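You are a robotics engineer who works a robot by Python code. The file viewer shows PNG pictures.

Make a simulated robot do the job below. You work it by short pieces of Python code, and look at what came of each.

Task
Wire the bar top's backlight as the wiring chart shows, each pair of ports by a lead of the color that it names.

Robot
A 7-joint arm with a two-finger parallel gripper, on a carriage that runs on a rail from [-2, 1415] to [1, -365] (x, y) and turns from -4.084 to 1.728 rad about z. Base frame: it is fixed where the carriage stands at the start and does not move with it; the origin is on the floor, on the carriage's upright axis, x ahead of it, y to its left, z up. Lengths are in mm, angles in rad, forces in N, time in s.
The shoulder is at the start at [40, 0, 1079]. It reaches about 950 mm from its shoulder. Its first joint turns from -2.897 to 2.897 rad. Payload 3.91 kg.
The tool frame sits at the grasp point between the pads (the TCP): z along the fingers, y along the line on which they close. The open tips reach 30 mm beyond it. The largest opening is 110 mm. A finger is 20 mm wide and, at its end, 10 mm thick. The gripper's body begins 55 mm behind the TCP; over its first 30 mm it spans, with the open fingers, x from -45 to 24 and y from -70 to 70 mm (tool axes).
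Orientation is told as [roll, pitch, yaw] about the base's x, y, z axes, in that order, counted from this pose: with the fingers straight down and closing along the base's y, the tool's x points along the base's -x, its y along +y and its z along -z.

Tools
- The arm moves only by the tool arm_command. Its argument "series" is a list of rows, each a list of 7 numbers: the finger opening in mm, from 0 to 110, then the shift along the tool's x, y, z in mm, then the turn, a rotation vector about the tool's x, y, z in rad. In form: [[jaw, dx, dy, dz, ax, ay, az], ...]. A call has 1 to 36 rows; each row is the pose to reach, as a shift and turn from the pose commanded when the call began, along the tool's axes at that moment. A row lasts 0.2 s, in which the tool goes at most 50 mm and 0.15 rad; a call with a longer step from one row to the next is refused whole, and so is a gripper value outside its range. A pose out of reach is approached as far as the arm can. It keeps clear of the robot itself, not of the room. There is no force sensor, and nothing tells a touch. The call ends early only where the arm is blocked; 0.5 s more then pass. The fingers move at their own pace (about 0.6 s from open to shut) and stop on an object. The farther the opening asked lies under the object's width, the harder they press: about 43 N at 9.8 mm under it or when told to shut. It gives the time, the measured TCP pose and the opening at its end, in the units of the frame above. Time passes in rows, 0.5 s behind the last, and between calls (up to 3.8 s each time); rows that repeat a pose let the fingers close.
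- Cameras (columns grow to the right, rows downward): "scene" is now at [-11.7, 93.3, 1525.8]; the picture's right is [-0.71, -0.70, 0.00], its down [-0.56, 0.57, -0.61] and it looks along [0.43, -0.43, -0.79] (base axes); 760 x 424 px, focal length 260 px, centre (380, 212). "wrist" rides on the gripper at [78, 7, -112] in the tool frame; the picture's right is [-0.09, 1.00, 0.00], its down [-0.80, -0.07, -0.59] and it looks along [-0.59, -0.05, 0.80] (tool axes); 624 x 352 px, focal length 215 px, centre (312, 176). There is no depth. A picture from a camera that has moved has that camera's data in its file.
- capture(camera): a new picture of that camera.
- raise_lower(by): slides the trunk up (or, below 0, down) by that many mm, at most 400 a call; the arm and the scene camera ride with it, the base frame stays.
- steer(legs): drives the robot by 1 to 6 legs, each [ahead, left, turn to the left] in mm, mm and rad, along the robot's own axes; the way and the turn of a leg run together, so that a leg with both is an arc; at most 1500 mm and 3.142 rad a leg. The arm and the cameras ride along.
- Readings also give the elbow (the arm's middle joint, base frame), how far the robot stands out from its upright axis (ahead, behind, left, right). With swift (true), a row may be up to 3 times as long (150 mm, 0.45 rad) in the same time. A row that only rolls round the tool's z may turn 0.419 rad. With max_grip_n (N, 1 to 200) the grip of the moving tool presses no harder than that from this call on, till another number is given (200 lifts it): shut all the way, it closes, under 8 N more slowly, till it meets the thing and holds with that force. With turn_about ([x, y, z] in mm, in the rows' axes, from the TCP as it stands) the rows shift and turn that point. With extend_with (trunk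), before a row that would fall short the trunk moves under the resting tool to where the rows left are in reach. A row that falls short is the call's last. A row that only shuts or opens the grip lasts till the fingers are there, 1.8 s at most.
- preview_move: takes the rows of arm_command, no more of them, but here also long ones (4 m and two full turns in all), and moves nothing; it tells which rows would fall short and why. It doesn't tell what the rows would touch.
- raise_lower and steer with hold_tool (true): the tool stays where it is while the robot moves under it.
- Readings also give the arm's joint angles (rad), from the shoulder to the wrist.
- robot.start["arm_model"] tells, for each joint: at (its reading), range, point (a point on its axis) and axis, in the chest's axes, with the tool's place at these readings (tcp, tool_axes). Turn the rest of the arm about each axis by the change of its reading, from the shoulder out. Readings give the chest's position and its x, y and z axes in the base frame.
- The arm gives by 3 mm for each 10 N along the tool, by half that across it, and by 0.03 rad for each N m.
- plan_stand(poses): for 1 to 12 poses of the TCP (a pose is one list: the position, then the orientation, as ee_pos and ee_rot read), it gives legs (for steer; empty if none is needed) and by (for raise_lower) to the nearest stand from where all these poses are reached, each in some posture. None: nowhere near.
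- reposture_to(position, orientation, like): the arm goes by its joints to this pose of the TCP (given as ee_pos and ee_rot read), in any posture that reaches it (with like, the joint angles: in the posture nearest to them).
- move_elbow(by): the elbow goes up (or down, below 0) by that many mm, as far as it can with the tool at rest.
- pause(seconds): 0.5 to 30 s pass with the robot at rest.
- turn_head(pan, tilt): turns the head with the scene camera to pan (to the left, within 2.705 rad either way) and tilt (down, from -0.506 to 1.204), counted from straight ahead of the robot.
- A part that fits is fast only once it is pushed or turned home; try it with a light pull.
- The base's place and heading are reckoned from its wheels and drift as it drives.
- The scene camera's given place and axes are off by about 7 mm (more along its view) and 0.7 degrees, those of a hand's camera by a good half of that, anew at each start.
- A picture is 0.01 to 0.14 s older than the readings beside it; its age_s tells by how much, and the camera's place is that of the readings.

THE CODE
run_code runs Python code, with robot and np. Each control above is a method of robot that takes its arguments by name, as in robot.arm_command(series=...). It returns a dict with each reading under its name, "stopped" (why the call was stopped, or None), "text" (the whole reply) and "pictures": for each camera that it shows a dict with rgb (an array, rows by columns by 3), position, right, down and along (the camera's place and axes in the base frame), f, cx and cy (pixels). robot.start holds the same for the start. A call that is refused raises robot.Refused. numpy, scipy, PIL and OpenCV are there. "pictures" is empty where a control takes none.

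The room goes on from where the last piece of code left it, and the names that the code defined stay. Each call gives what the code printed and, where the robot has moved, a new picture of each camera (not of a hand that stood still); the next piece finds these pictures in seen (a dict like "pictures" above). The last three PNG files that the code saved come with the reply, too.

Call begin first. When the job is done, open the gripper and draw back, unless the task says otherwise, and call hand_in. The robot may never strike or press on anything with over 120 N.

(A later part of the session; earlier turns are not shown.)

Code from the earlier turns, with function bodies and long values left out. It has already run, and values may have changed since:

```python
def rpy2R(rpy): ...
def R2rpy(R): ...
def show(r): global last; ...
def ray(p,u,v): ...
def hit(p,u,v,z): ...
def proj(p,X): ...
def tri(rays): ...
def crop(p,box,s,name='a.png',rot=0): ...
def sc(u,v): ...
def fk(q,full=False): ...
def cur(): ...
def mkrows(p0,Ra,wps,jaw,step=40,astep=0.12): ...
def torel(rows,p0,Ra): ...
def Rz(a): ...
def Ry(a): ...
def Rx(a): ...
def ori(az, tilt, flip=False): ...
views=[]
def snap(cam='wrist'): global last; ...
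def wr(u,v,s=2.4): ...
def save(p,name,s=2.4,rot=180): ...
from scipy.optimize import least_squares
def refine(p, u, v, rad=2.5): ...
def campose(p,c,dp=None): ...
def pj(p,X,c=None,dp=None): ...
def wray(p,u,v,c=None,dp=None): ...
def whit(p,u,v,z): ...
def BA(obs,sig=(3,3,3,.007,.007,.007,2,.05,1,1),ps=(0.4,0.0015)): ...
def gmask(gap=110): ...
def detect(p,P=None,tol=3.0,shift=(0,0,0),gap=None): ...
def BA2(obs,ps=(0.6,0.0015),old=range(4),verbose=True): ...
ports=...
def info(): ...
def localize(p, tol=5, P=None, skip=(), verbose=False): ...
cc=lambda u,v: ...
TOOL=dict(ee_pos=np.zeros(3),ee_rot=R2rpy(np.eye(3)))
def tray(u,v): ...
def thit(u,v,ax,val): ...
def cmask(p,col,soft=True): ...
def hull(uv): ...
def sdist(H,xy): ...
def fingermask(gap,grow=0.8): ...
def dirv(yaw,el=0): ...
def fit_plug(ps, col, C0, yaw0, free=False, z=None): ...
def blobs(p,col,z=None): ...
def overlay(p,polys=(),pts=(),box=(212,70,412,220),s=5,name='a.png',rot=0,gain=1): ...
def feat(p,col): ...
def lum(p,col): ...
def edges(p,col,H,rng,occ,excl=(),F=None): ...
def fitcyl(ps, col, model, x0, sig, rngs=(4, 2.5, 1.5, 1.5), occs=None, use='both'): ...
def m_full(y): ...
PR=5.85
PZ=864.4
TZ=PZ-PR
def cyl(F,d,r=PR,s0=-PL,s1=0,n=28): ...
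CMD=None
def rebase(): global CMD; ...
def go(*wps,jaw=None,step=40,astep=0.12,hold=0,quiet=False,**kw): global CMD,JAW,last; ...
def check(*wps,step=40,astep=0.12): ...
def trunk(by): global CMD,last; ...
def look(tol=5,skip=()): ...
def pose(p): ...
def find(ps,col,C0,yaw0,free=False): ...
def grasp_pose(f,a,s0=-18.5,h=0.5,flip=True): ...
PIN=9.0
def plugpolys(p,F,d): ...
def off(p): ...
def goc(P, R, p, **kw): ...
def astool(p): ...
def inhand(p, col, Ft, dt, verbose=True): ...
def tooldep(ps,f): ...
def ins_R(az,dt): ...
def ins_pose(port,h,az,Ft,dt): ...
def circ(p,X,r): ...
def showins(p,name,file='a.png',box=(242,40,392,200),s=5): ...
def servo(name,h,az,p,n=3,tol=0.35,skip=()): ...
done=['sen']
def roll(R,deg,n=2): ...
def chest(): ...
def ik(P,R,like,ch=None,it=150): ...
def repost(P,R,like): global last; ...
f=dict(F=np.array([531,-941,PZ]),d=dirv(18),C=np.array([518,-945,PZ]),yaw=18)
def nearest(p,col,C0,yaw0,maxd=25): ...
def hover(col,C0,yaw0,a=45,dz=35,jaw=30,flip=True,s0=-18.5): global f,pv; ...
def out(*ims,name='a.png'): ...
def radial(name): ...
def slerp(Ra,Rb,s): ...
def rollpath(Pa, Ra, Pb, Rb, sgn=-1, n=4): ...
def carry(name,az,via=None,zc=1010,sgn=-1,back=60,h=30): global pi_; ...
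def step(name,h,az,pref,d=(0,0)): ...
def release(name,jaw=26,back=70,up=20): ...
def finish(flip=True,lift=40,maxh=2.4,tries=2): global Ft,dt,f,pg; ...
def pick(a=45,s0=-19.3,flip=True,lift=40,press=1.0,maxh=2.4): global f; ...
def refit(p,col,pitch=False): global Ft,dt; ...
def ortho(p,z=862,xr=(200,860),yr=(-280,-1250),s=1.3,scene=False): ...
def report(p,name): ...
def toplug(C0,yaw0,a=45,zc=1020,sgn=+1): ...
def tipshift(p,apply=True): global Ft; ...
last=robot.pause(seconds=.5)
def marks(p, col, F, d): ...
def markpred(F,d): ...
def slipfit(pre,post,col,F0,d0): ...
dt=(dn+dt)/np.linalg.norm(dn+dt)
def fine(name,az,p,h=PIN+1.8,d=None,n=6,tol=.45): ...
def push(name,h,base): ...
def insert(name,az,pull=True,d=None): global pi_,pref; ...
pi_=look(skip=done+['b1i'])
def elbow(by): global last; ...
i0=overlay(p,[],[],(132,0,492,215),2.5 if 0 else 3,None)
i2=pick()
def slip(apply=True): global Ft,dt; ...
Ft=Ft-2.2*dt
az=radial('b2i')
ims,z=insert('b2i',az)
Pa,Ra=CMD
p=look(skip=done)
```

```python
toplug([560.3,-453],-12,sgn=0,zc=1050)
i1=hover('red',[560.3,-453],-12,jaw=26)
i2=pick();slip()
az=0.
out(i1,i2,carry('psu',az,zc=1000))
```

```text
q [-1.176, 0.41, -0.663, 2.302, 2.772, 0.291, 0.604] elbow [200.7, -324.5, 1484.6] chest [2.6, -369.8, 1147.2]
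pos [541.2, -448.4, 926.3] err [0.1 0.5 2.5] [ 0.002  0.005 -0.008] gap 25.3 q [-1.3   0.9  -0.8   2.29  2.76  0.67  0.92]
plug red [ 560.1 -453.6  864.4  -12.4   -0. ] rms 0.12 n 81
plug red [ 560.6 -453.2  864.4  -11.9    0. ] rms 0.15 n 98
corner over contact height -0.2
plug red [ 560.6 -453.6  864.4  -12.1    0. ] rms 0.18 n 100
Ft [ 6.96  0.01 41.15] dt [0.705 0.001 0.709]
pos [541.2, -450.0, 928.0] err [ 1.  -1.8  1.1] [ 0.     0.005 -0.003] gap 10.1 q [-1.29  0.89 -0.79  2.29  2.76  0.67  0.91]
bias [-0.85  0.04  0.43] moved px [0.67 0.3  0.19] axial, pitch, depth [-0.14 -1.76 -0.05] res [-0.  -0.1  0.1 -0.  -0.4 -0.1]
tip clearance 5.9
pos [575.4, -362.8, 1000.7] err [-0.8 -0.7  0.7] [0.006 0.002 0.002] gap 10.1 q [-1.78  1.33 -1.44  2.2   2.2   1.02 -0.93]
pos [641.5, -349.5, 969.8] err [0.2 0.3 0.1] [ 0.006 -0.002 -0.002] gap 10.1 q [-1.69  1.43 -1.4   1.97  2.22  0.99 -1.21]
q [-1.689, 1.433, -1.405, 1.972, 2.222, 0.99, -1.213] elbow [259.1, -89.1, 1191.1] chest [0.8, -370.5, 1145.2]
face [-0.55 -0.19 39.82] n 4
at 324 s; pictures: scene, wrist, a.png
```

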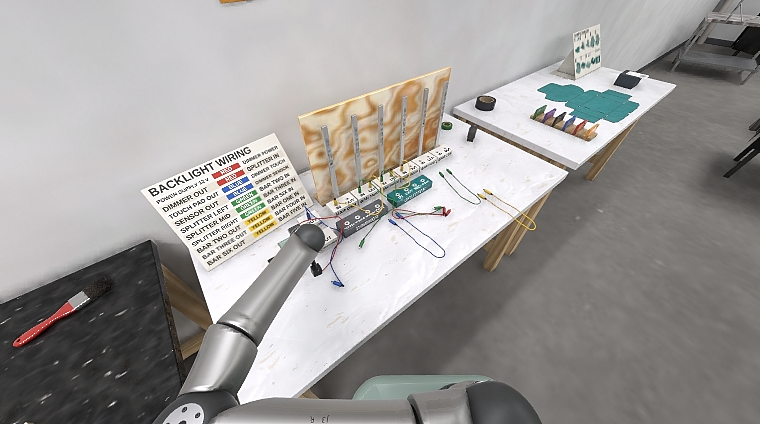

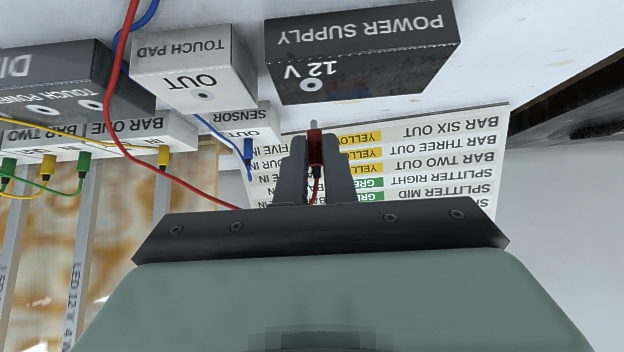

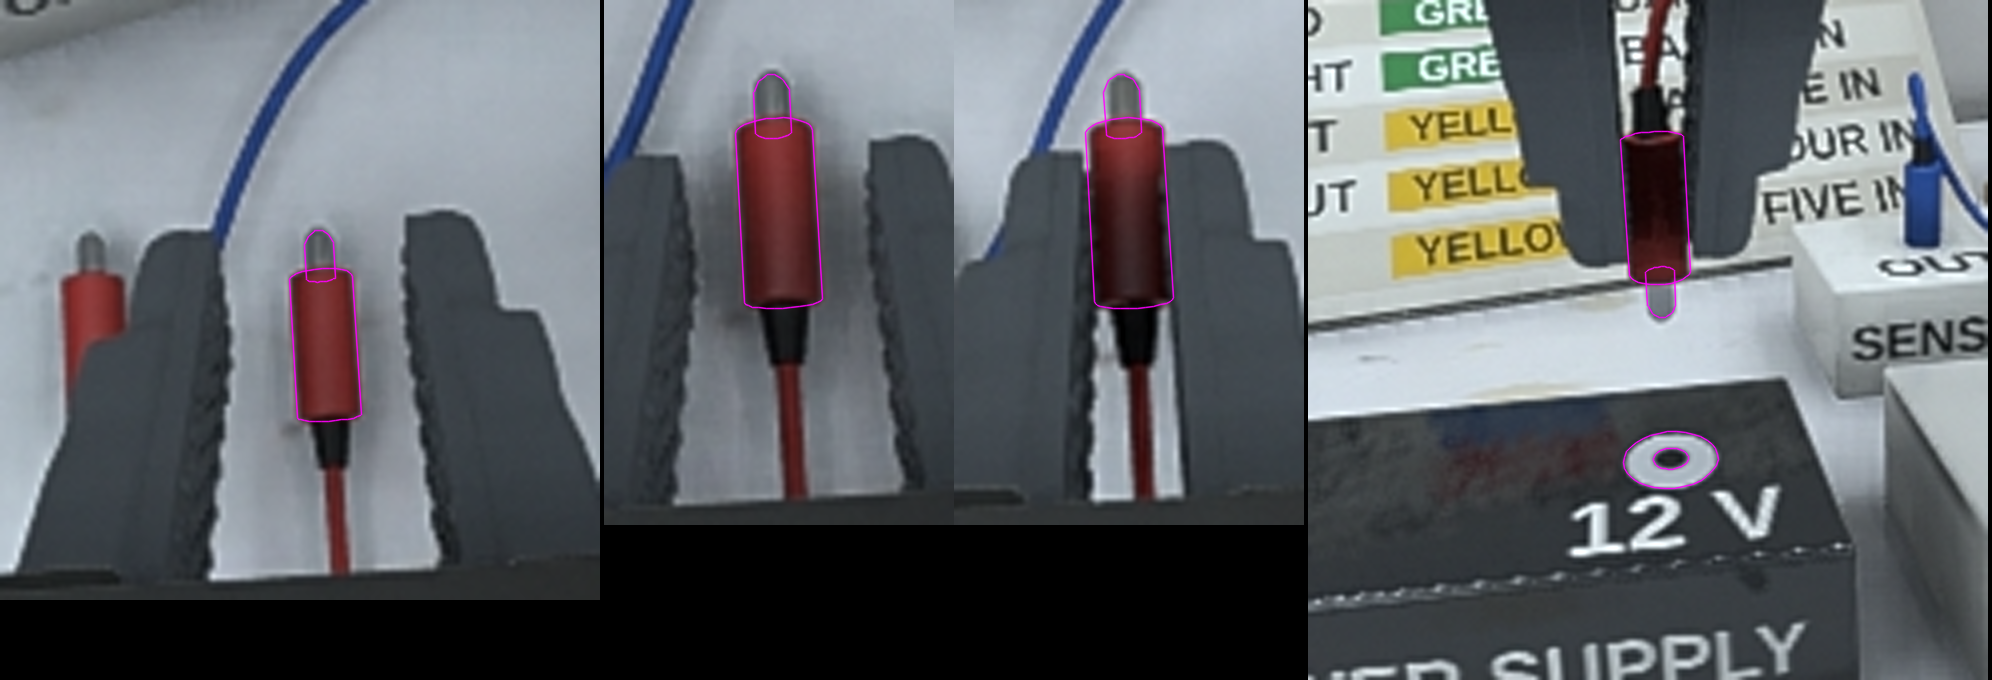

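```python
Ft=np.array([6.9,0,41.1]);dt=np.array([.705,0,.709]);dt/=np.linalg.norm(dt)
name='psu';P,R=ins_pose(ports[name],PIN+7,az,Ft,dt);goc(P,R,pi_,step=15,hold=1,quiet=True);p=look(skip=done);report(p,name)
p=fine(name,az,p,h=PIN+.6,n=8)
box=(272,90,357,200);ims=[showins(p,name,None,box,4)]
go(CMD,jaw=15,hold=1);p=look(skip=done+[name]);ims.append(showins(p,name,None,box,4))
last=robot.pause(seconds=2);p=look(skip=done+[name]);ims.append(overlay(p,[],[],box,4,None,180,gain=1.5))
out(*ims)
```

```text
face [ 0.75 -1.37 16.22] n 3
fine face [0.79 0.2  9.27] n 2
pos [642.7, -347.7, 939.6] err [1.1 0.6 1. ] [ 0.003  0.003 -0.002] gap 15.1 q [-1.69  1.49 -1.36  1.97  2.33  0.96 -1.26]
at 330 s; pictures: scene, wrist, a.png
```

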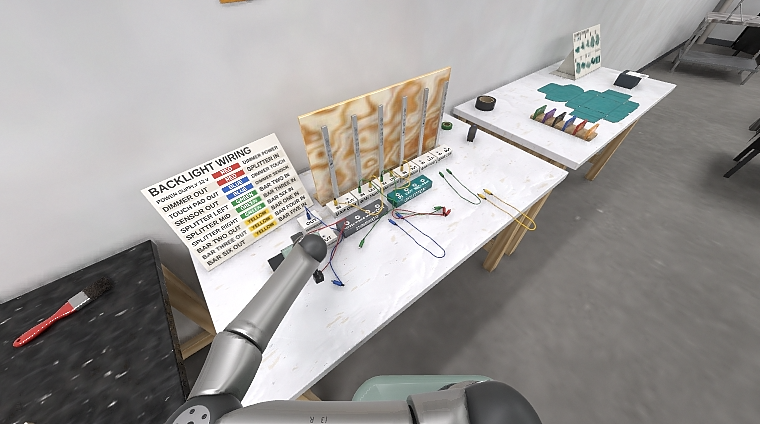

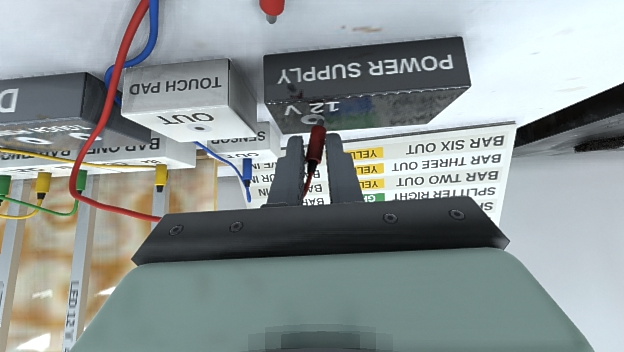

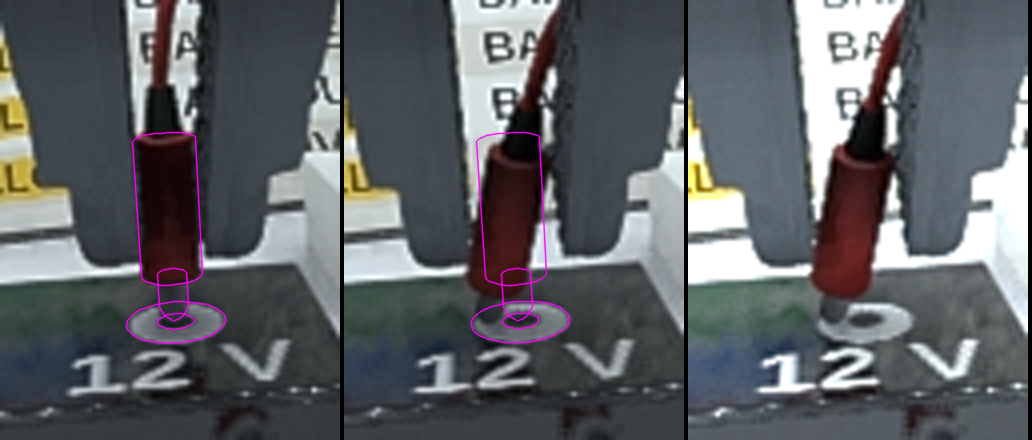

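```python
go(CMD,jaw=0,hold=2);p=look(skip=done+[name]);ims=[overlay(p,plugpolys(TOOL,Ft,dt),[],box,5,None,180,gain=1.5)]
go((CMD[0]+[0,0,25],CMD[1]),step=10,hold=1);p=look(skip=done);ims.append(overlay(p,plugpolys(TOOL,Ft,dt),[],box,5,None,180,gain=1.2))
go((CMD[0]+[-60,0,10],CMD[1]),step=20,hold=1);p=look(skip=done);ims.append(overlay(p,plugpolys(TOOL,Ft,dt),[],box,5,None,180,gain=1.2))
out(*ims)
```

```text
pos [642.6, -347.8, 939.5] err [1.  0.5 0.9] [ 0.003  0.003 -0.001] gap 10.3 q [-1.69  1.49 -1.36  1.97  2.33  0.96 -1.26]
pos [642.3, -349.5, 963.2] err [ 0.7 -1.2 -0.4] [ 0.003  0.002 -0.002] gap 10.3 q [-1.7   1.46 -1.4   1.98  2.28  0.98 -1.24]
pos [581.4, -347.9, 973.9] err [-0.2  0.4  0.3] [ 0.001  0.002 -0.002] gap 10.3 q [-1.8   1.42 -1.4   2.18  2.31  1.03 -1.33]
at 333 s; pictures: scene, wrist, a.png
```

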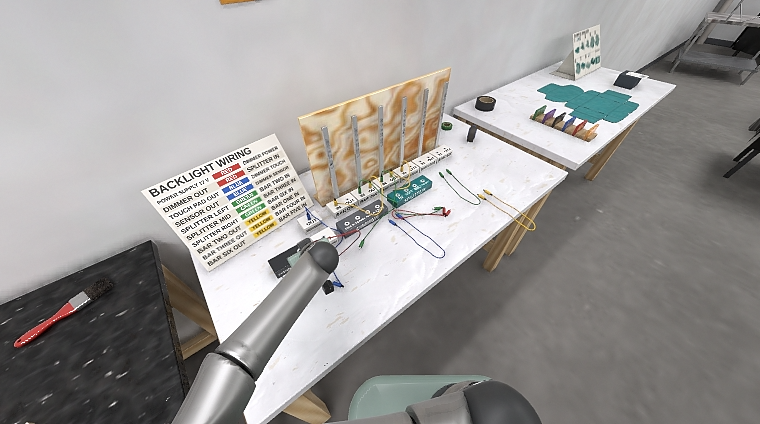

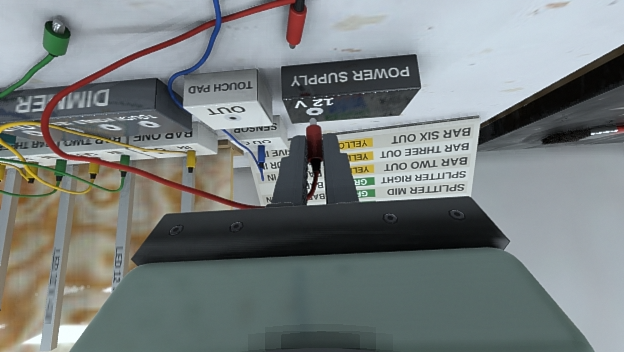

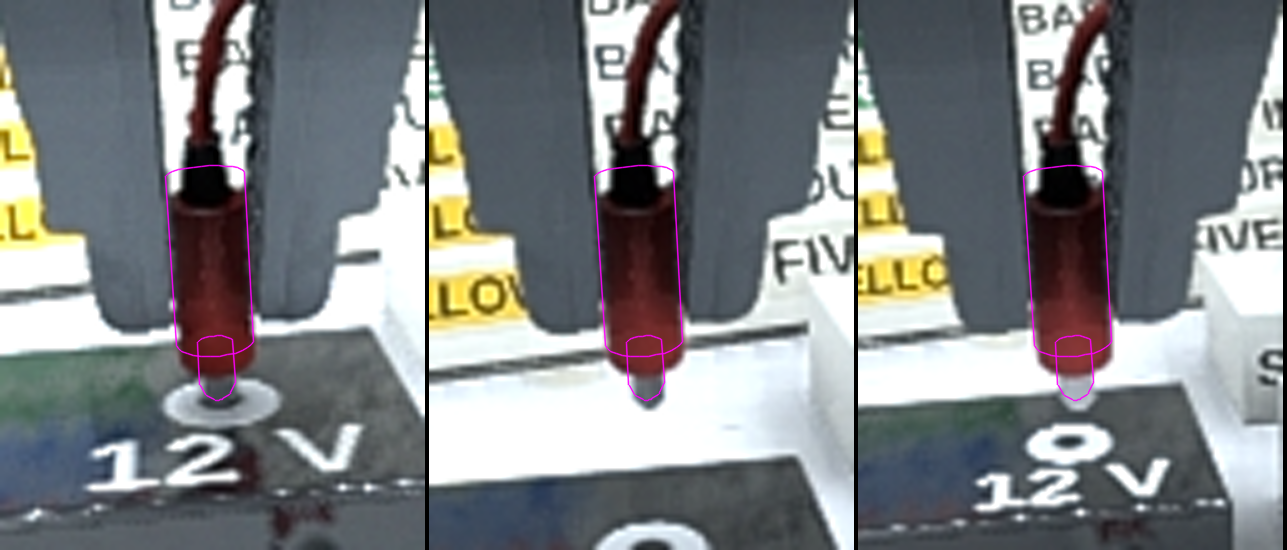

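```python
pc,pn=views[-3],views[-2]
bias=np.array([-0.6,0.1,0.5])
def mod(y):
    th=np.radians(y[2]);d=np.array([np.sin(th),0,np.cos(th)]);return np.array([y[0],0,y[1]])-d*9.3,d
Pm,Rm=pose(pc);T0=Ft+dt*10.5;y0=[T0[0],T0[2],30]
m=marks(pn,'red',*mod(y0))-bias;print(m,markpred(*mod(y0)))
def rs(y):
    F,d=mod(y);return np.r_[(markpred(F,d)-m)/[.2,.3,.2],((Pm+Rm@(F+d*9.3))[2]-894.6)/.4]
s=least_squares(rs,y0);print(s.x,s.fun.round(1));Fn,dn=mod(s.x);print(Pm+Rm@(Fn+dn*9.3)-ports['psu'])
out(overlay(pn,plugpolys(TOOL,Fn,dn),[],(290,105,340,190),7,None,180,gain=1.3))
```

```text
[118.70100041 124.78772487 170.2513918 ] [118.54719423 123.71594748 172.42848386]
[12.56876507 51.71820809 27.07361291] [ 2.1 -4.3  1.6 -2.2]
[ 3.81949455  0.41313777 -2.25566122]
at 333 s; pictures: a.png
```

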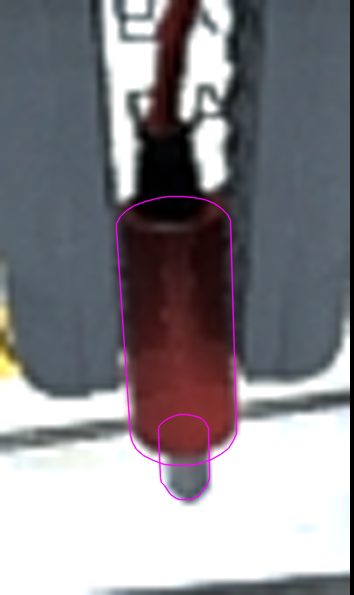

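```python
Ft,dt=Fn,dn
Pa,Ra=CMD;Pa=Pa+[0,0,25]
R=ori(0,52,True);Pb=np.array([530,-300,990.])
go((Pa,Ra),*rollpath(Pa,Ra,Pb,R,+1),astep=.14,step=30);info()
zc=TZ+5-(R@[-10,0,30])[2]
go(([530,-300,zc+15],R),([530,-300,zc+2],R),step=20,hold=1)
go(CMD,jaw=26,hold=2);go((CMD[0]+[0,0,50],ori(0,45,True)),step=20,hold=1)
p=look(skip=done);print(blobs(p,'red',PZ));out(overlay(p,[],[],(212,0,462,215),3,None))
```

```text
pos [536.6, -301.4, 994.0] err [2.3 2.6 3.3] [-0.001  0.001 -0.004] gap 10.3 q [-1.81  0.88 -1.04  2.35  2.76  0.66  0.8 ]
pos [530.5, -299.9, 991.4] err [0.5 0.1 1.4] [ 0.001  0.001 -0.001] gap 10.3 q [-1.82  0.88 -1.03  2.36  2.8   0.66  1.04]
q [-1.824, 0.88, -1.031, 2.363, 2.8, 0.665, 1.038] elbow [182.9, -125.9, 1376.7] chest [1.4, -369.3, 1148.4]
pos [531.1, -300.9, 949.2] err [ 1.1 -0.9 57.3] [ 0.001 -0.     0.003] gap 10.3 q [-1.81  1.04 -0.99  2.35  2.86  0.76  1.1 ]
clock: 342.3
ee_pos: [531.1, -300.9, 949.2]
ee_rot: [-0.001, 0.908, -3.139]
finger_gap: 10.3
joint angles: [-1.808, 1.037, -0.993, 2.346, 2.861, 0.759, 1.101]
elbow: [199.3, -97.7, 1320.7]
out of reach, approached as far as the arm can: row 3 (row 3: the arm would meet the robot's body; short by 10.0 mm and 0.0 rad)
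joints allow a turn about the tool's z of: [1.92, 0.0]
trunk travel left (down, up): [-592.0, -3.0]
robot x, y, heading: [0.7, -371.6, -0.66]
stands out: [409.0, 1320.0, 1644.0, 235.0]
chest position: [1.6, -369.5, 1148.2]
chest axes: [[0.7894, -0.6139, 0.0], [0.6139, 0.7894, 0.0], [0.0, 0.0, 1.0]]
head pan, tilt: [0.0, 0.799]
Traceback (most recent call last):
  File "code59", line 7, in <module>
    go(([530,-300,zc+15],R),([530,-300,zc+2],R),step=20,hold=1)
    ~~^^^^^^^^^^^^^^^^^^^^^^^^^^^^^^^^^^^^^^^^^^^^^^^^^^^^^^^^^
  File "code19", line 28, in go
    print(r['text']);rebase();raise RuntimeError('stopped: %s'%r['stopped'])
                              ^^^^^^^^^^^^^^^^^^^^^^^^^^^^^^^^^^^^^^^^^^^^^^
RuntimeError: stopped: None
at 342 s; pictures: scene, wrist
```

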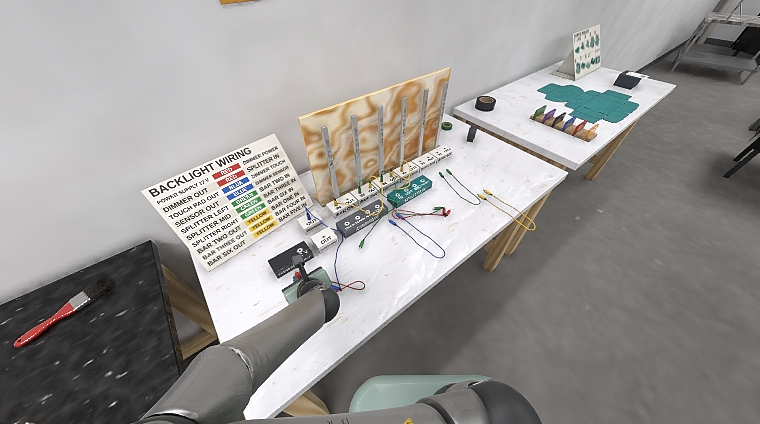

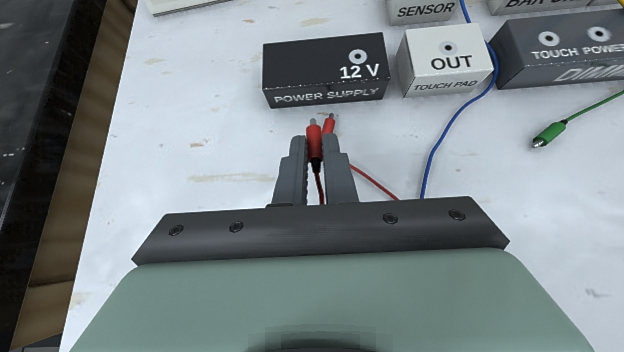

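```python
R=ori(0,52,True)
go(([540,-300,1040],R),step=25)
q,e,el,w=ik([545,-260,1040],R,[0.02,.8,0.9,2.3,0.6,-.9,2.25]);print(q.round(2),e,el.round(0))
repost([545,-260,1040],R,q)
go(([545,-255,zc+15],R),([545,-255,zc+2],R),step=20,hold=1)
go(CMD,jaw=26,hold=2);go((CMD[0]+[0,0,50],ori(0,45,True)),step=20,hold=1)
p=look(skip=done);print(blobs(p,'red',PZ));out(overlay(p,[],[],(212,0,512,215),3,None))
```

```text
pos [541.6, -300.2, 1041.5] err [ 1.6 -0.2  1.5] [-0.    -0.    -0.006] gap 10.3 q [-1.85  0.72 -1.09  2.34  2.7   0.52  1.02]
[-0.16  0.71  1.03  2.29  0.86 -0.91  2.21] 3.815819576998806e-13 [ 279. -492. 1423.]
Traceback (most recent call last):
  File "code60", line 5, in <module>
    repost([545,-260,1040],R,q)
    ~~~~~~^^^^^^^^^^^^^^^^^^^^^
  File "code30", line 15, in repost
    last=robot.reposture_to(position=[float(x) for x in P],orientation=[float(x) for x in R2rpy(R)],like=[float(x) for x in like]);rebase();print(last['stopped']);info()
Refused: it found no way there; nothing moved
at 344 s; pictures: scene, wrist
```

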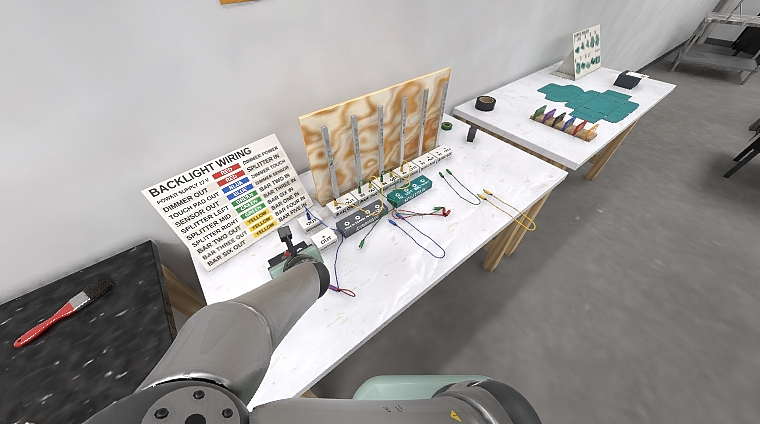

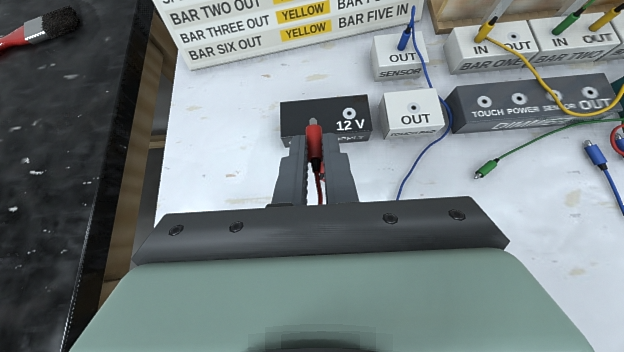

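```python
def fkb(q):
    c,Rc=chest();p,R,P,A=fk(q,True);return c+Rc@p,Rc@R,(P@Rc.T)+c
def jpath(qs,dq=.45):
    q0=np.array(last['joint angles'],float);path=[]
    for q1 in qs:
        q1=np.array(q1,float);n=int(np.ceil(abs(q1-q0).max()/dq));path+=[q0+(q1-q0)*(i+1)/n for i in range(n)];q0=q1
    return path
def jshow(path):
    for q in path:
        p,R,P=fkb(q);print(q.round(2),'tcp',p.round(0),'z',R[:,2].round(2),'elbow',P[3].round(0))
def jgo(path):
    global last
    for q in path:
        p,R,P=fkb(q)
        last=robot.reposture_to(position=[float(x) for x in p],orientation=[float(x) for x in R2rpy(R)],like=[float(x) for x in q])
        if last['stopped']: print(last['text']);break
    rebase();info()
qa,e,el,w=ik([545,-280,1060],ori(0,28,True),[-.85,.3,0,2.1,2.6,0.0,.6]);print(qa.round(2))
qb=qa.copy();qb[4]=.7;qb[6]=qa[4]+qa[6]-.7
path=jpath([qa,qb,q],.6);jshow(path)
```

```text
[-0.94  0.36 -0.01  2.08  2.66 -0.26  0.71]
[-1.4   0.54 -0.55  2.21  2.68  0.13  0.87] tcp [ 538. -297.  995.] z [ 0.57 -0.03 -0.82] elbow [ 212. -259. 1457.]
[-0.94  0.36 -0.01  2.08  2.66 -0.26  0.71] tcp [ 545. -280. 1060.] z [ 0.47 -0.   -0.88] elbow [ 196. -348. 1491.]
[-0.94  0.36 -0.01  2.08  2.17 -0.26  1.2 ] tcp [ 563. -295. 1071.] z [ 0.55 -0.07 -0.83] elbow [ 196. -348. 1491.]
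[-0.94  0.36 -0.01  2.08  1.68 -0.26  1.69] tcp [ 582. -298. 1087.] z [ 0.65 -0.09 -0.75] elbow [ 196. -348. 1491.]
[-0.94  0.36 -0.01  2.08  1.19 -0.26  2.18] tcp [ 600. -290. 1103.] z [ 0.74 -0.05 -0.67] elbow [ 196. -348. 1491.]
[-0.94  0.36 -0.01  2.08  0.7  -0.26  2.67] tcp [ 611. -271. 1116.] z [ 0.79  0.04 -0.61] elbow [ 196. -348. 1491.]
[-0.55  0.53  0.51  2.18  0.78 -0.58  2.44] tcp [ 578. -260. 1035.] z [ 0.77  0.02 -0.64] elbow [ 256. -401. 1458.]
[-0.16  0.71  1.03  2.29  0.86 -0.91  2.21] tcp [ 545. -260. 1040.] z [ 0.79 -0.   -0.62] elbow [ 279. -492. 1423.]
at 344 s; pictures: none, as the robot has not moved
```

```python
jgo(path)
R=ori(0,52,True)
go(([545,-255,zc+15],R),([545,-255,zc+2],R),step=20,hold=1)
go(CMD,jaw=26,hold=2);go((CMD[0]+[0,0,50],ori(0,45,True)),step=20,hold=1)
p=look(skip=done);print(blobs(p,'red',PZ));out(overlay(p,[],[],(212,0,512,215),3,None))
```

```text
q [-0.157, 0.693, 1.028, 2.288, 0.867, -0.894, 2.215] elbow [272.3, -489.1, 1427.7] chest [0.0, -369.1, 1146.8]
pos [545.2, -255.4, 893.2] err [ 0.2 -0.4  1.3] [-0.    -0.001 -0.001] gap 10.3 q [-0.31  1.1   0.81  2.22  0.51 -1.14  2.36]
pos [545.1, -255.3, 893.3] err [ 0.1 -0.3  1.4] [-0.    -0.001 -0.001] gap 25.4 q [-0.31  1.1   0.81  2.22  0.51 -1.14  2.36]
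pos [547.3, -253.1, 942.6] err [2.3 1.9 0.7] [0.004 0.002 0.004] gap 25.4 q [-0.26  0.93  0.9   2.22  0.79 -0.94  2.22]
[(array([ 621.5, -292.9]), -85.2, array([12., 27.]), (350, 106)), (array([ 571.7, -254.3]), -34.4, array([11., 28.]), (316, 155))]
at 363 s; pictures: scene, wrist, a.png
```

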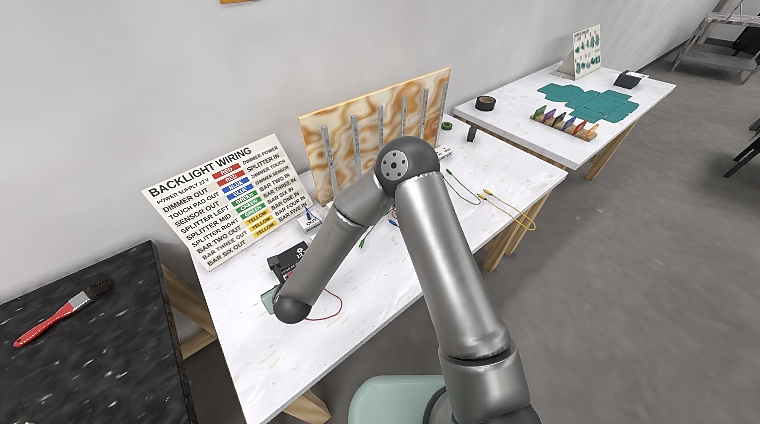

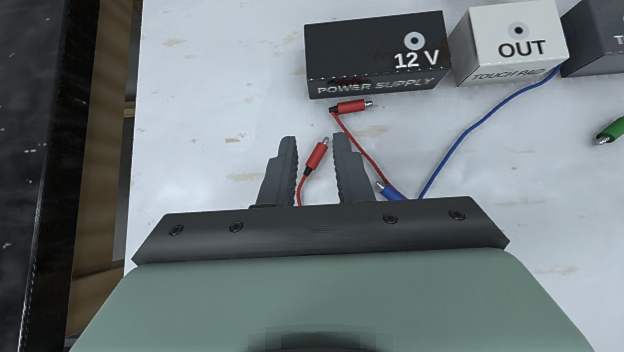

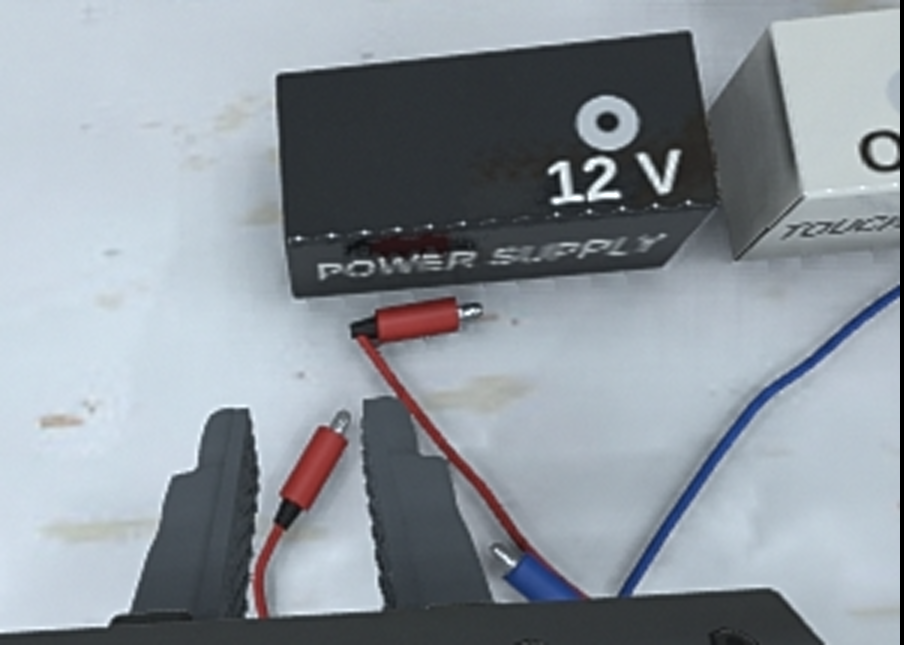

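```python
i1=hover('red',[571.7,-254.3],-34.4,jaw=28)
i2=pick();slip(False);tipshift(pg)
az=0.
out(i2,carry('psu',az,zc=1000))
```

```text
pos [557.0, -242.5, 926.0] err [1.5 0.7 2.2] [ 0.001  0.005 -0.001] gap 28.6 q [-0.5   1.05  0.88  1.96  1.23 -1.31  2.44]
plug red [ 572.6 -252.9  864.4  -33.5   -0. ] rms 0.14 n 82
plug red [ 572.6 -254.1  864.4  -33.2    0. ] rms 0.15 n 97
corner over contact height -0.6
plug red [ 573.2 -253.2  864.4  -33.5    0. ] rms 0.14 n 100
Ft [ 6.3   0.37 40.24] dt [0.707 0.003 0.708]
pos [556.7, -241.9, 927.2] err [1.6 1.  0.8] [ 0.002 -0.     0.001] gap 10.2 q [-0.49  1.05  0.88  1.98  1.21 -1.31  2.43]
bias [-0.7   0.07  0.15] moved px [-2.16 -0.58 -0.14] axial, pitch, depth [-0.09  7.75  0.91] res [ 0.7  1.1 -1.3 -0.   1.6  1.8]
tip clearance 4.6
tip shift 0.8 contrast 10
tip clearance 4.6
pos [576.5, -325.9, 1000.3] err [1.  1.  0.3] [ 0.    -0.001  0.001] gap 10.2 q [-0.34  0.62  0.62  2.17  0.92 -0.61 -0.17]
pos [642.6, -348.5, 968.0] err [1.6 1.3 0.1] [ 0.     0.005 -0.004] gap 10.2 q [-0.44  0.73  0.4   1.98  0.65 -0.41 -0.74]
q [-0.436, 0.731, 0.4, 1.979, 0.646, -0.412, -0.735] elbow [307.0, -440.7, 1409.4] chest [1.3, -370.1, 1145.7]
face [ 1.23  0.26 38.75] n 4
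at 376 s; pictures: scene, wrist, a.png
```

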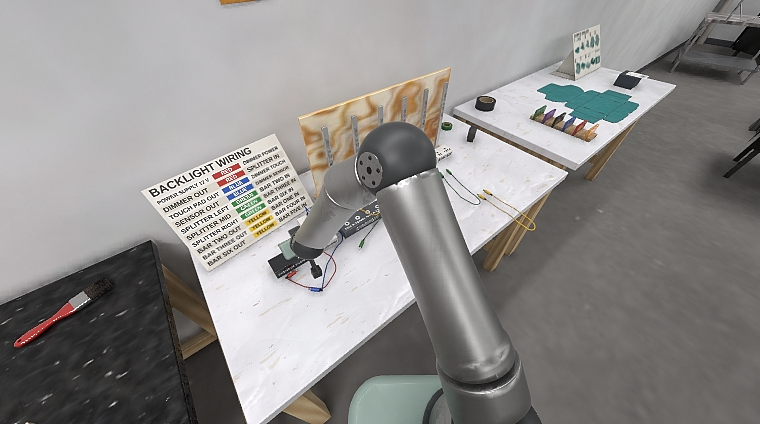

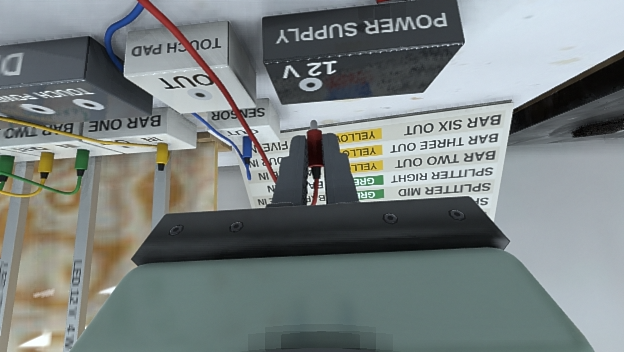

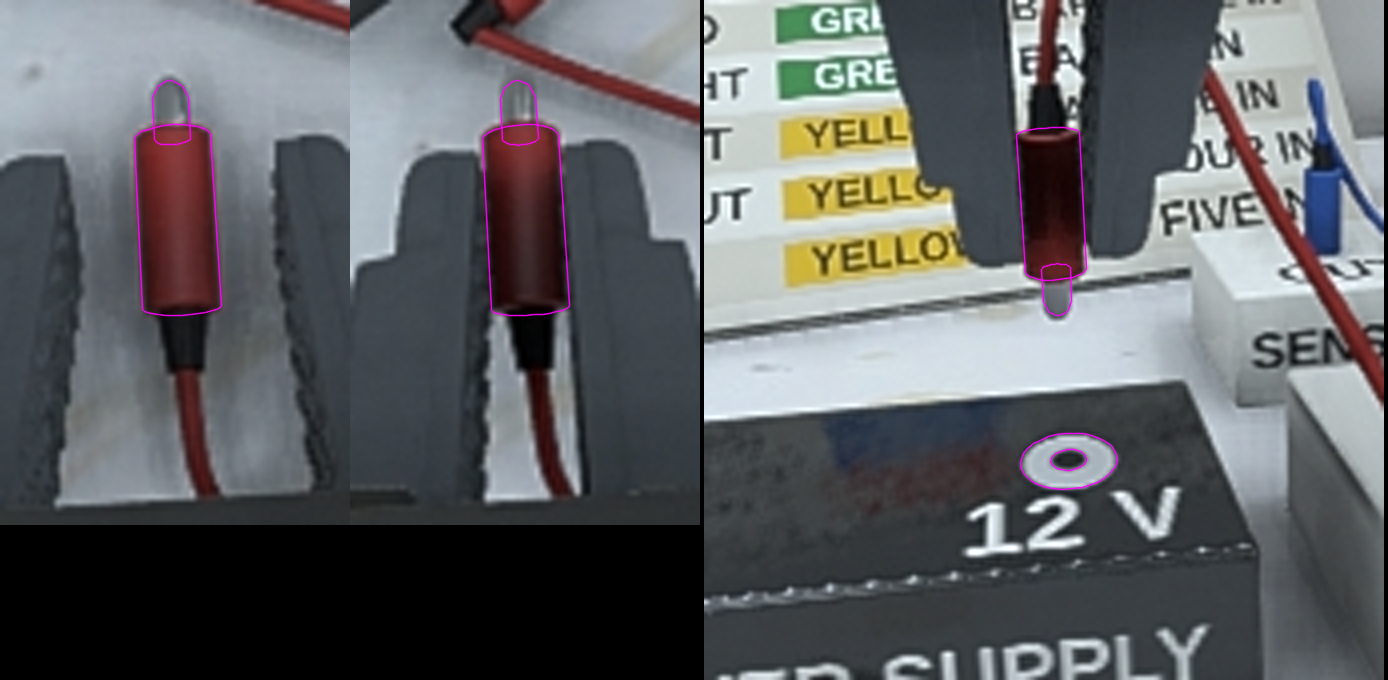

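```python
Ft=Ft+0.3*dt
name='psu';P,R=ins_pose(ports[name],PIN+7,az,Ft,dt);goc(P,R,pi_,step=15,hold=1,quiet=True);p=look(skip=done);report(p,name)
p=fine(name,az,p,h=PIN+1.5,n=8)
Pm,Rm=pose(p);base=(CMD[0].copy(),CMD[1].copy(),(Pm+Rm@Ft-ports[name])[2])
for h in [9.8,9.1,8.4,7.7,7.0]:
    p,z=push(name,h,base)
    if z<8.0: break
ims=[showins(p,name,None,box,4)]
go(CMD,jaw=14,hold=1);p=look(skip=done+[name]);ims.append(showins(p,name,None,box,4))
last=robot.pause(seconds=2);p=look(skip=done+[name]);ims.append(overlay(p,[],[],box,4,None,180,gain=1.5))
out(*ims)
```

```text
face [-0.74 -0.43 16.21] n 4
fine face [ 0.96 -0.74 10.57] n 3
fine face [ 1.3  -0.88 10.85] n 3
fine face [ 1.17  0.67 10.84] n 3
fine face [ 0.7  -0.06 10.77] n 3
cmd h 9.8 face [ 1.14 -0.65  9.74] n 3
cmd h 9.1 face [-0.01 -0.39  9.32] n 3
cmd h 8.4 face [ 1.24 -0.53  8.42] n 3
cmd h 7.7 face [ 0.89 -0.47  7.94] n 3
pos [642.1, -350.4, 935.5] err [ 1.9 -0.5 -0.5] [-0.002 -0.     0.002] gap 13.7 q [-0.41  0.82  0.43  1.98  0.55 -0.48 -0.69]
at 384 s; pictures: scene, wrist, a.png
```

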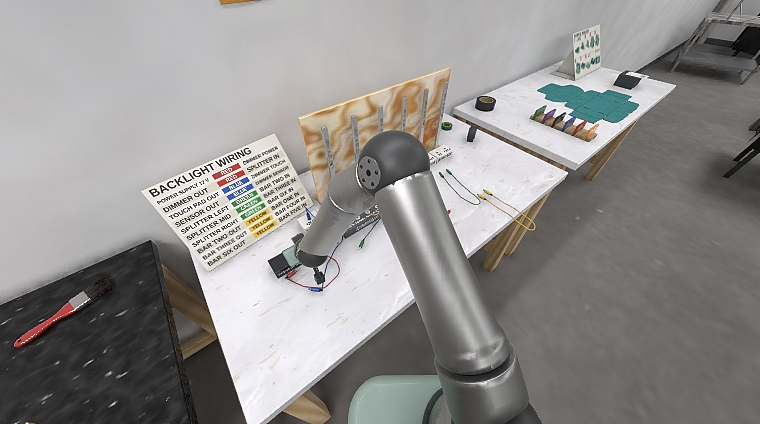

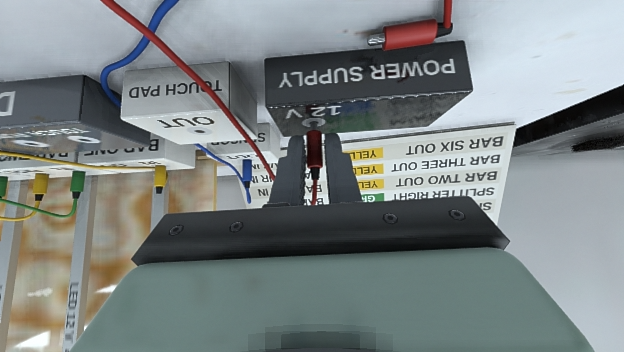

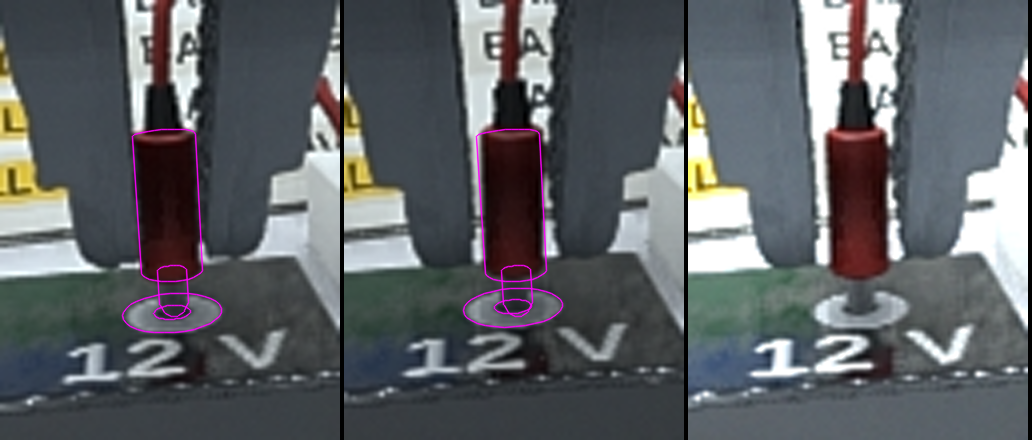

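```python
go(CMD,jaw=30,hold=1);last=robot.pause(seconds=2);p=look(skip=done+[name]);ims=[showins(p,name,None,box,4),overlay(p,[],[],box,4,None,180,gain=1.5)]
def stand(p,name,col,ps=None):
    def m(y):
        d=np.array([np.radians(y[3]),np.radians(y[4]),-1]);d/=np.linalg.norm(d);return ports[name]+y[:3],d,PR,26.
    x,rms,Es=fitcyl(ps or [p],col,m,[0,0,4,0,0],[.3,.3,6,.5,.5],use='chroma');print('standing: face offset',x.round(2),'rms',round(rms,2),[len(E) for E in Es]);return x
stand(p,name,'red');out(*ims)
```

```text
pos [642.1, -348.8, 935.8] err [ 1.9  1.1 -0.2] [-0.002 -0.     0.002] gap 30.6 q [-0.41  0.82  0.43  1.98  0.55 -0.48 -0.69]
standing: face offset [ 8.76 -1.01  5.53 -0.03  1.89] rms 0.39 [96]
at 387 s; pictures: scene, wrist, a.png
```

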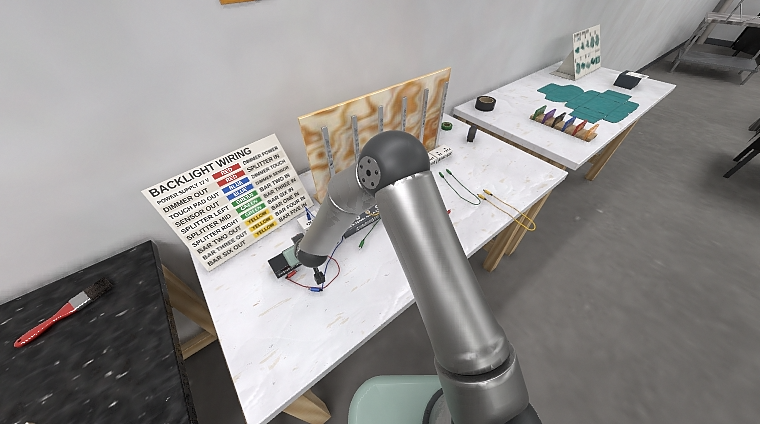

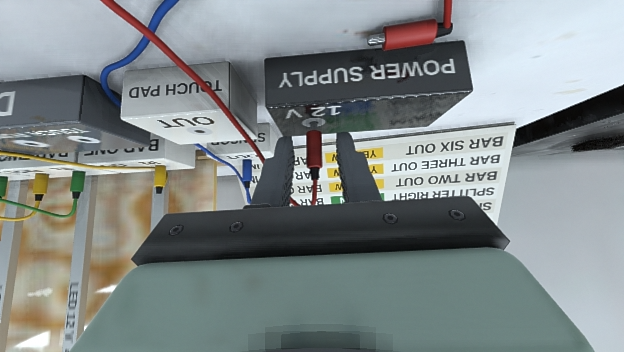

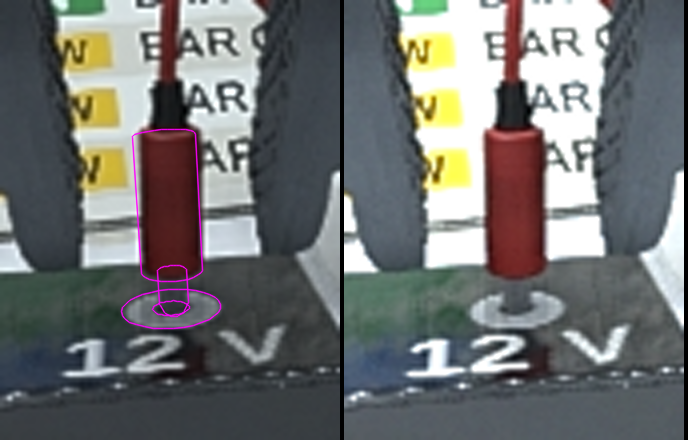

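```python
P,R=CMD
go((P-R[:,2]*40,R),(P-R[:,2]*60+[0,0,50],R),step=15)
R=ori(0,0);X=ports['psu']
go((X+[-40,0,140],R),(X+[0,0,130],R),jaw=0,hold=1,step=25)
p=look(skip=done+['psu']);ims=[]
bx=(262,60,362,170)
for ht in [70,52,45,40]:
    goc(X+[0,0,30+ht],R,p,step=8,hold=1,quiet=True);pp=look(skip=done+['psu']);print(ht,(pose(pp)[0]-X-[0,0,30]).round(1),pp.get('nloc'))
    ims.append(overlay(pp,plugpolys(pp,X+[0,0,8],[0,0,-1.])[:1],[],bx,3,None,180,gain=1.3))
    if ht==70: p=pp
out(*ims)
```

```text
pos [597.2, -349.4, 1027.9] err [-0.4  0.5 -0.4] [-0.002 -0.     0.002] gap 30.6 q [-0.4   0.52  0.43  2.14  0.69 -0.36 -0.73]
pos [666.3, -349.3, 1025.5] err [ 1.3  0.5 -0.5] [-0.001  0.001  0.002] gap 0.0 q [-1.17  0.98 -0.83  1.27  0.72  1.19 -0.35]
70 [ 0.3  1.2 70.8] 5
52 [-0.2 -0.9 51.7] 4
45 [-0.1 -0.3 45.7] 4
40 [ 0.3 -0.9 40.2] 4
at 396 s; pictures: scene, wrist, a.png
```

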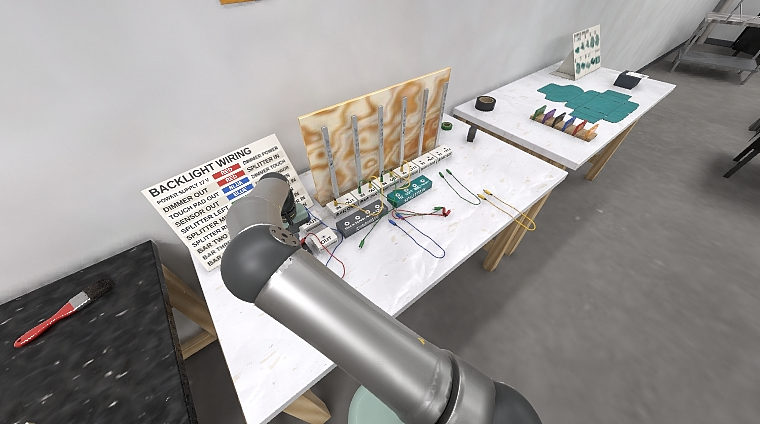

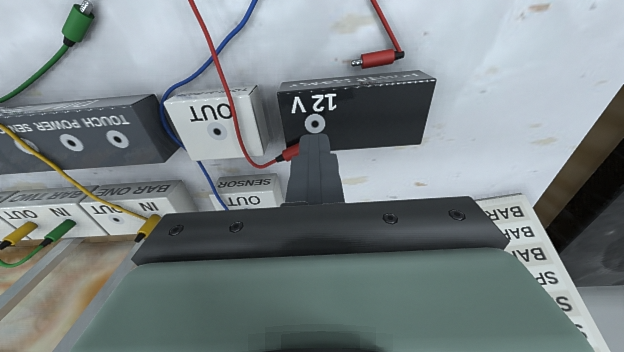

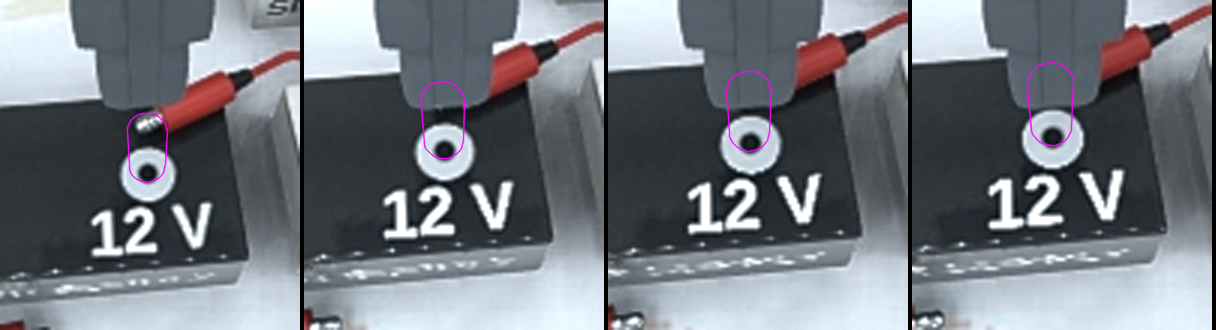

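```python
p=pp;A=whit(p,231,98,897);B=whit(p,239,130,897);print(A,B,whit(p,288,153,901))
C=(A+B)/2;yw=np.degrees(np.arctan2(*(B-A)[[1,0]]));print(C,yw)
R=ori(yw,0)
go((CMD[0]+[0,0,30],CMD[1]),(np.r_[C[:2],960],R),jaw=18,hold=1,step=20)
p=look(skip=done);out(overlay(p,[],[pj(p,C)],(242,50,382,190),4,None,180))
```

```text
[ 636.31794903 -417.50547112  897.        ] [ 664.62203588 -418.88978342  897.        ] [ 689.48033991 -377.56818849  901.        ]
[ 650.46999246 -418.19762727  897.        ] -2.8000232438349224
pos [652.4, -416.7, 961.2] err [1.9 1.5 1.2] [-0.001  0.004  0.003] gap 18.3 q [-1.08  1.03 -0.79  1.37  0.78  1.06 -0.46]
at 398 s; pictures: scene, wrist, a.png
```

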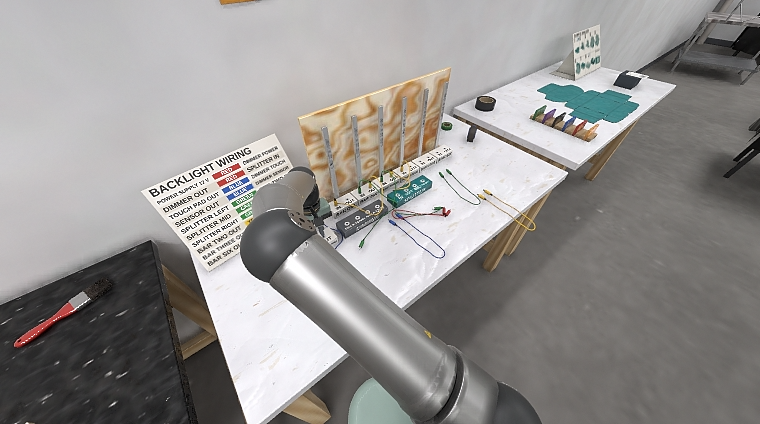

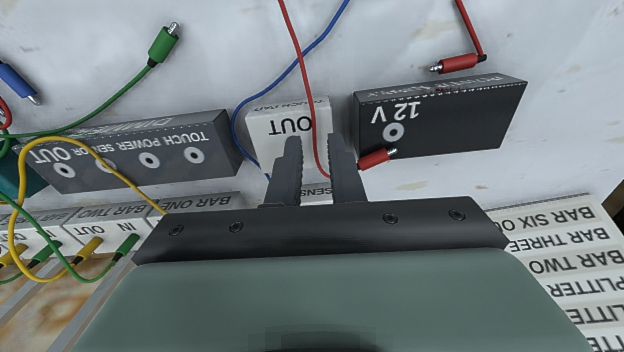

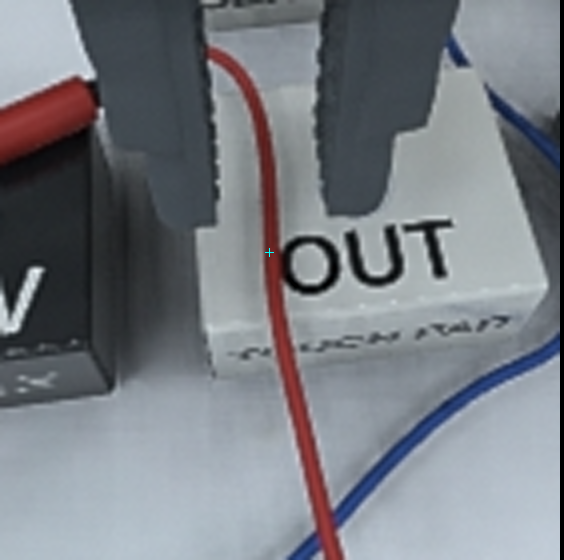

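```python
goc(np.r_[C[:2],927.0],R,p,step=10,hold=1)
go(CMD,jaw=0,hold=3,max_grip_n=12)
go((np.r_[C[0]-5,-385,990],R),(np.r_[640,-355,1050],ori(0,0)),step=12,hold=2)
ims=[]
for i in range(3):
    p=look(skip=done);ims.append(overlay(p,[],[],(252,30,372,190),3,None,180,gain=1.2));last=robot.pause(seconds=.7)
out(*ims)
```

```text
pos [651.8, -415.9, 926.6] err [2.6 2.2 0. ] [0.001 0.001 0.001] gap 18.3 q [-1.07  1.09 -0.78  1.38  0.83  1.01 -0.48]
pos [651.7, -416.0, 926.7] err [2.5 2.1 0.1] [ 0.002  0.001 -0.001] gap 3.1 q [-1.07  1.08 -0.78  1.38  0.82  1.01 -0.48]
pos [642.1, -353.9, 1051.2] err [2.1 1.1 1.2] [-0.004  0.    -0.002] gap 3.1 q [-1.22  0.89 -0.85  1.37  0.69  1.18 -0.36]
at 406 s; pictures: scene, wrist, a.png
```

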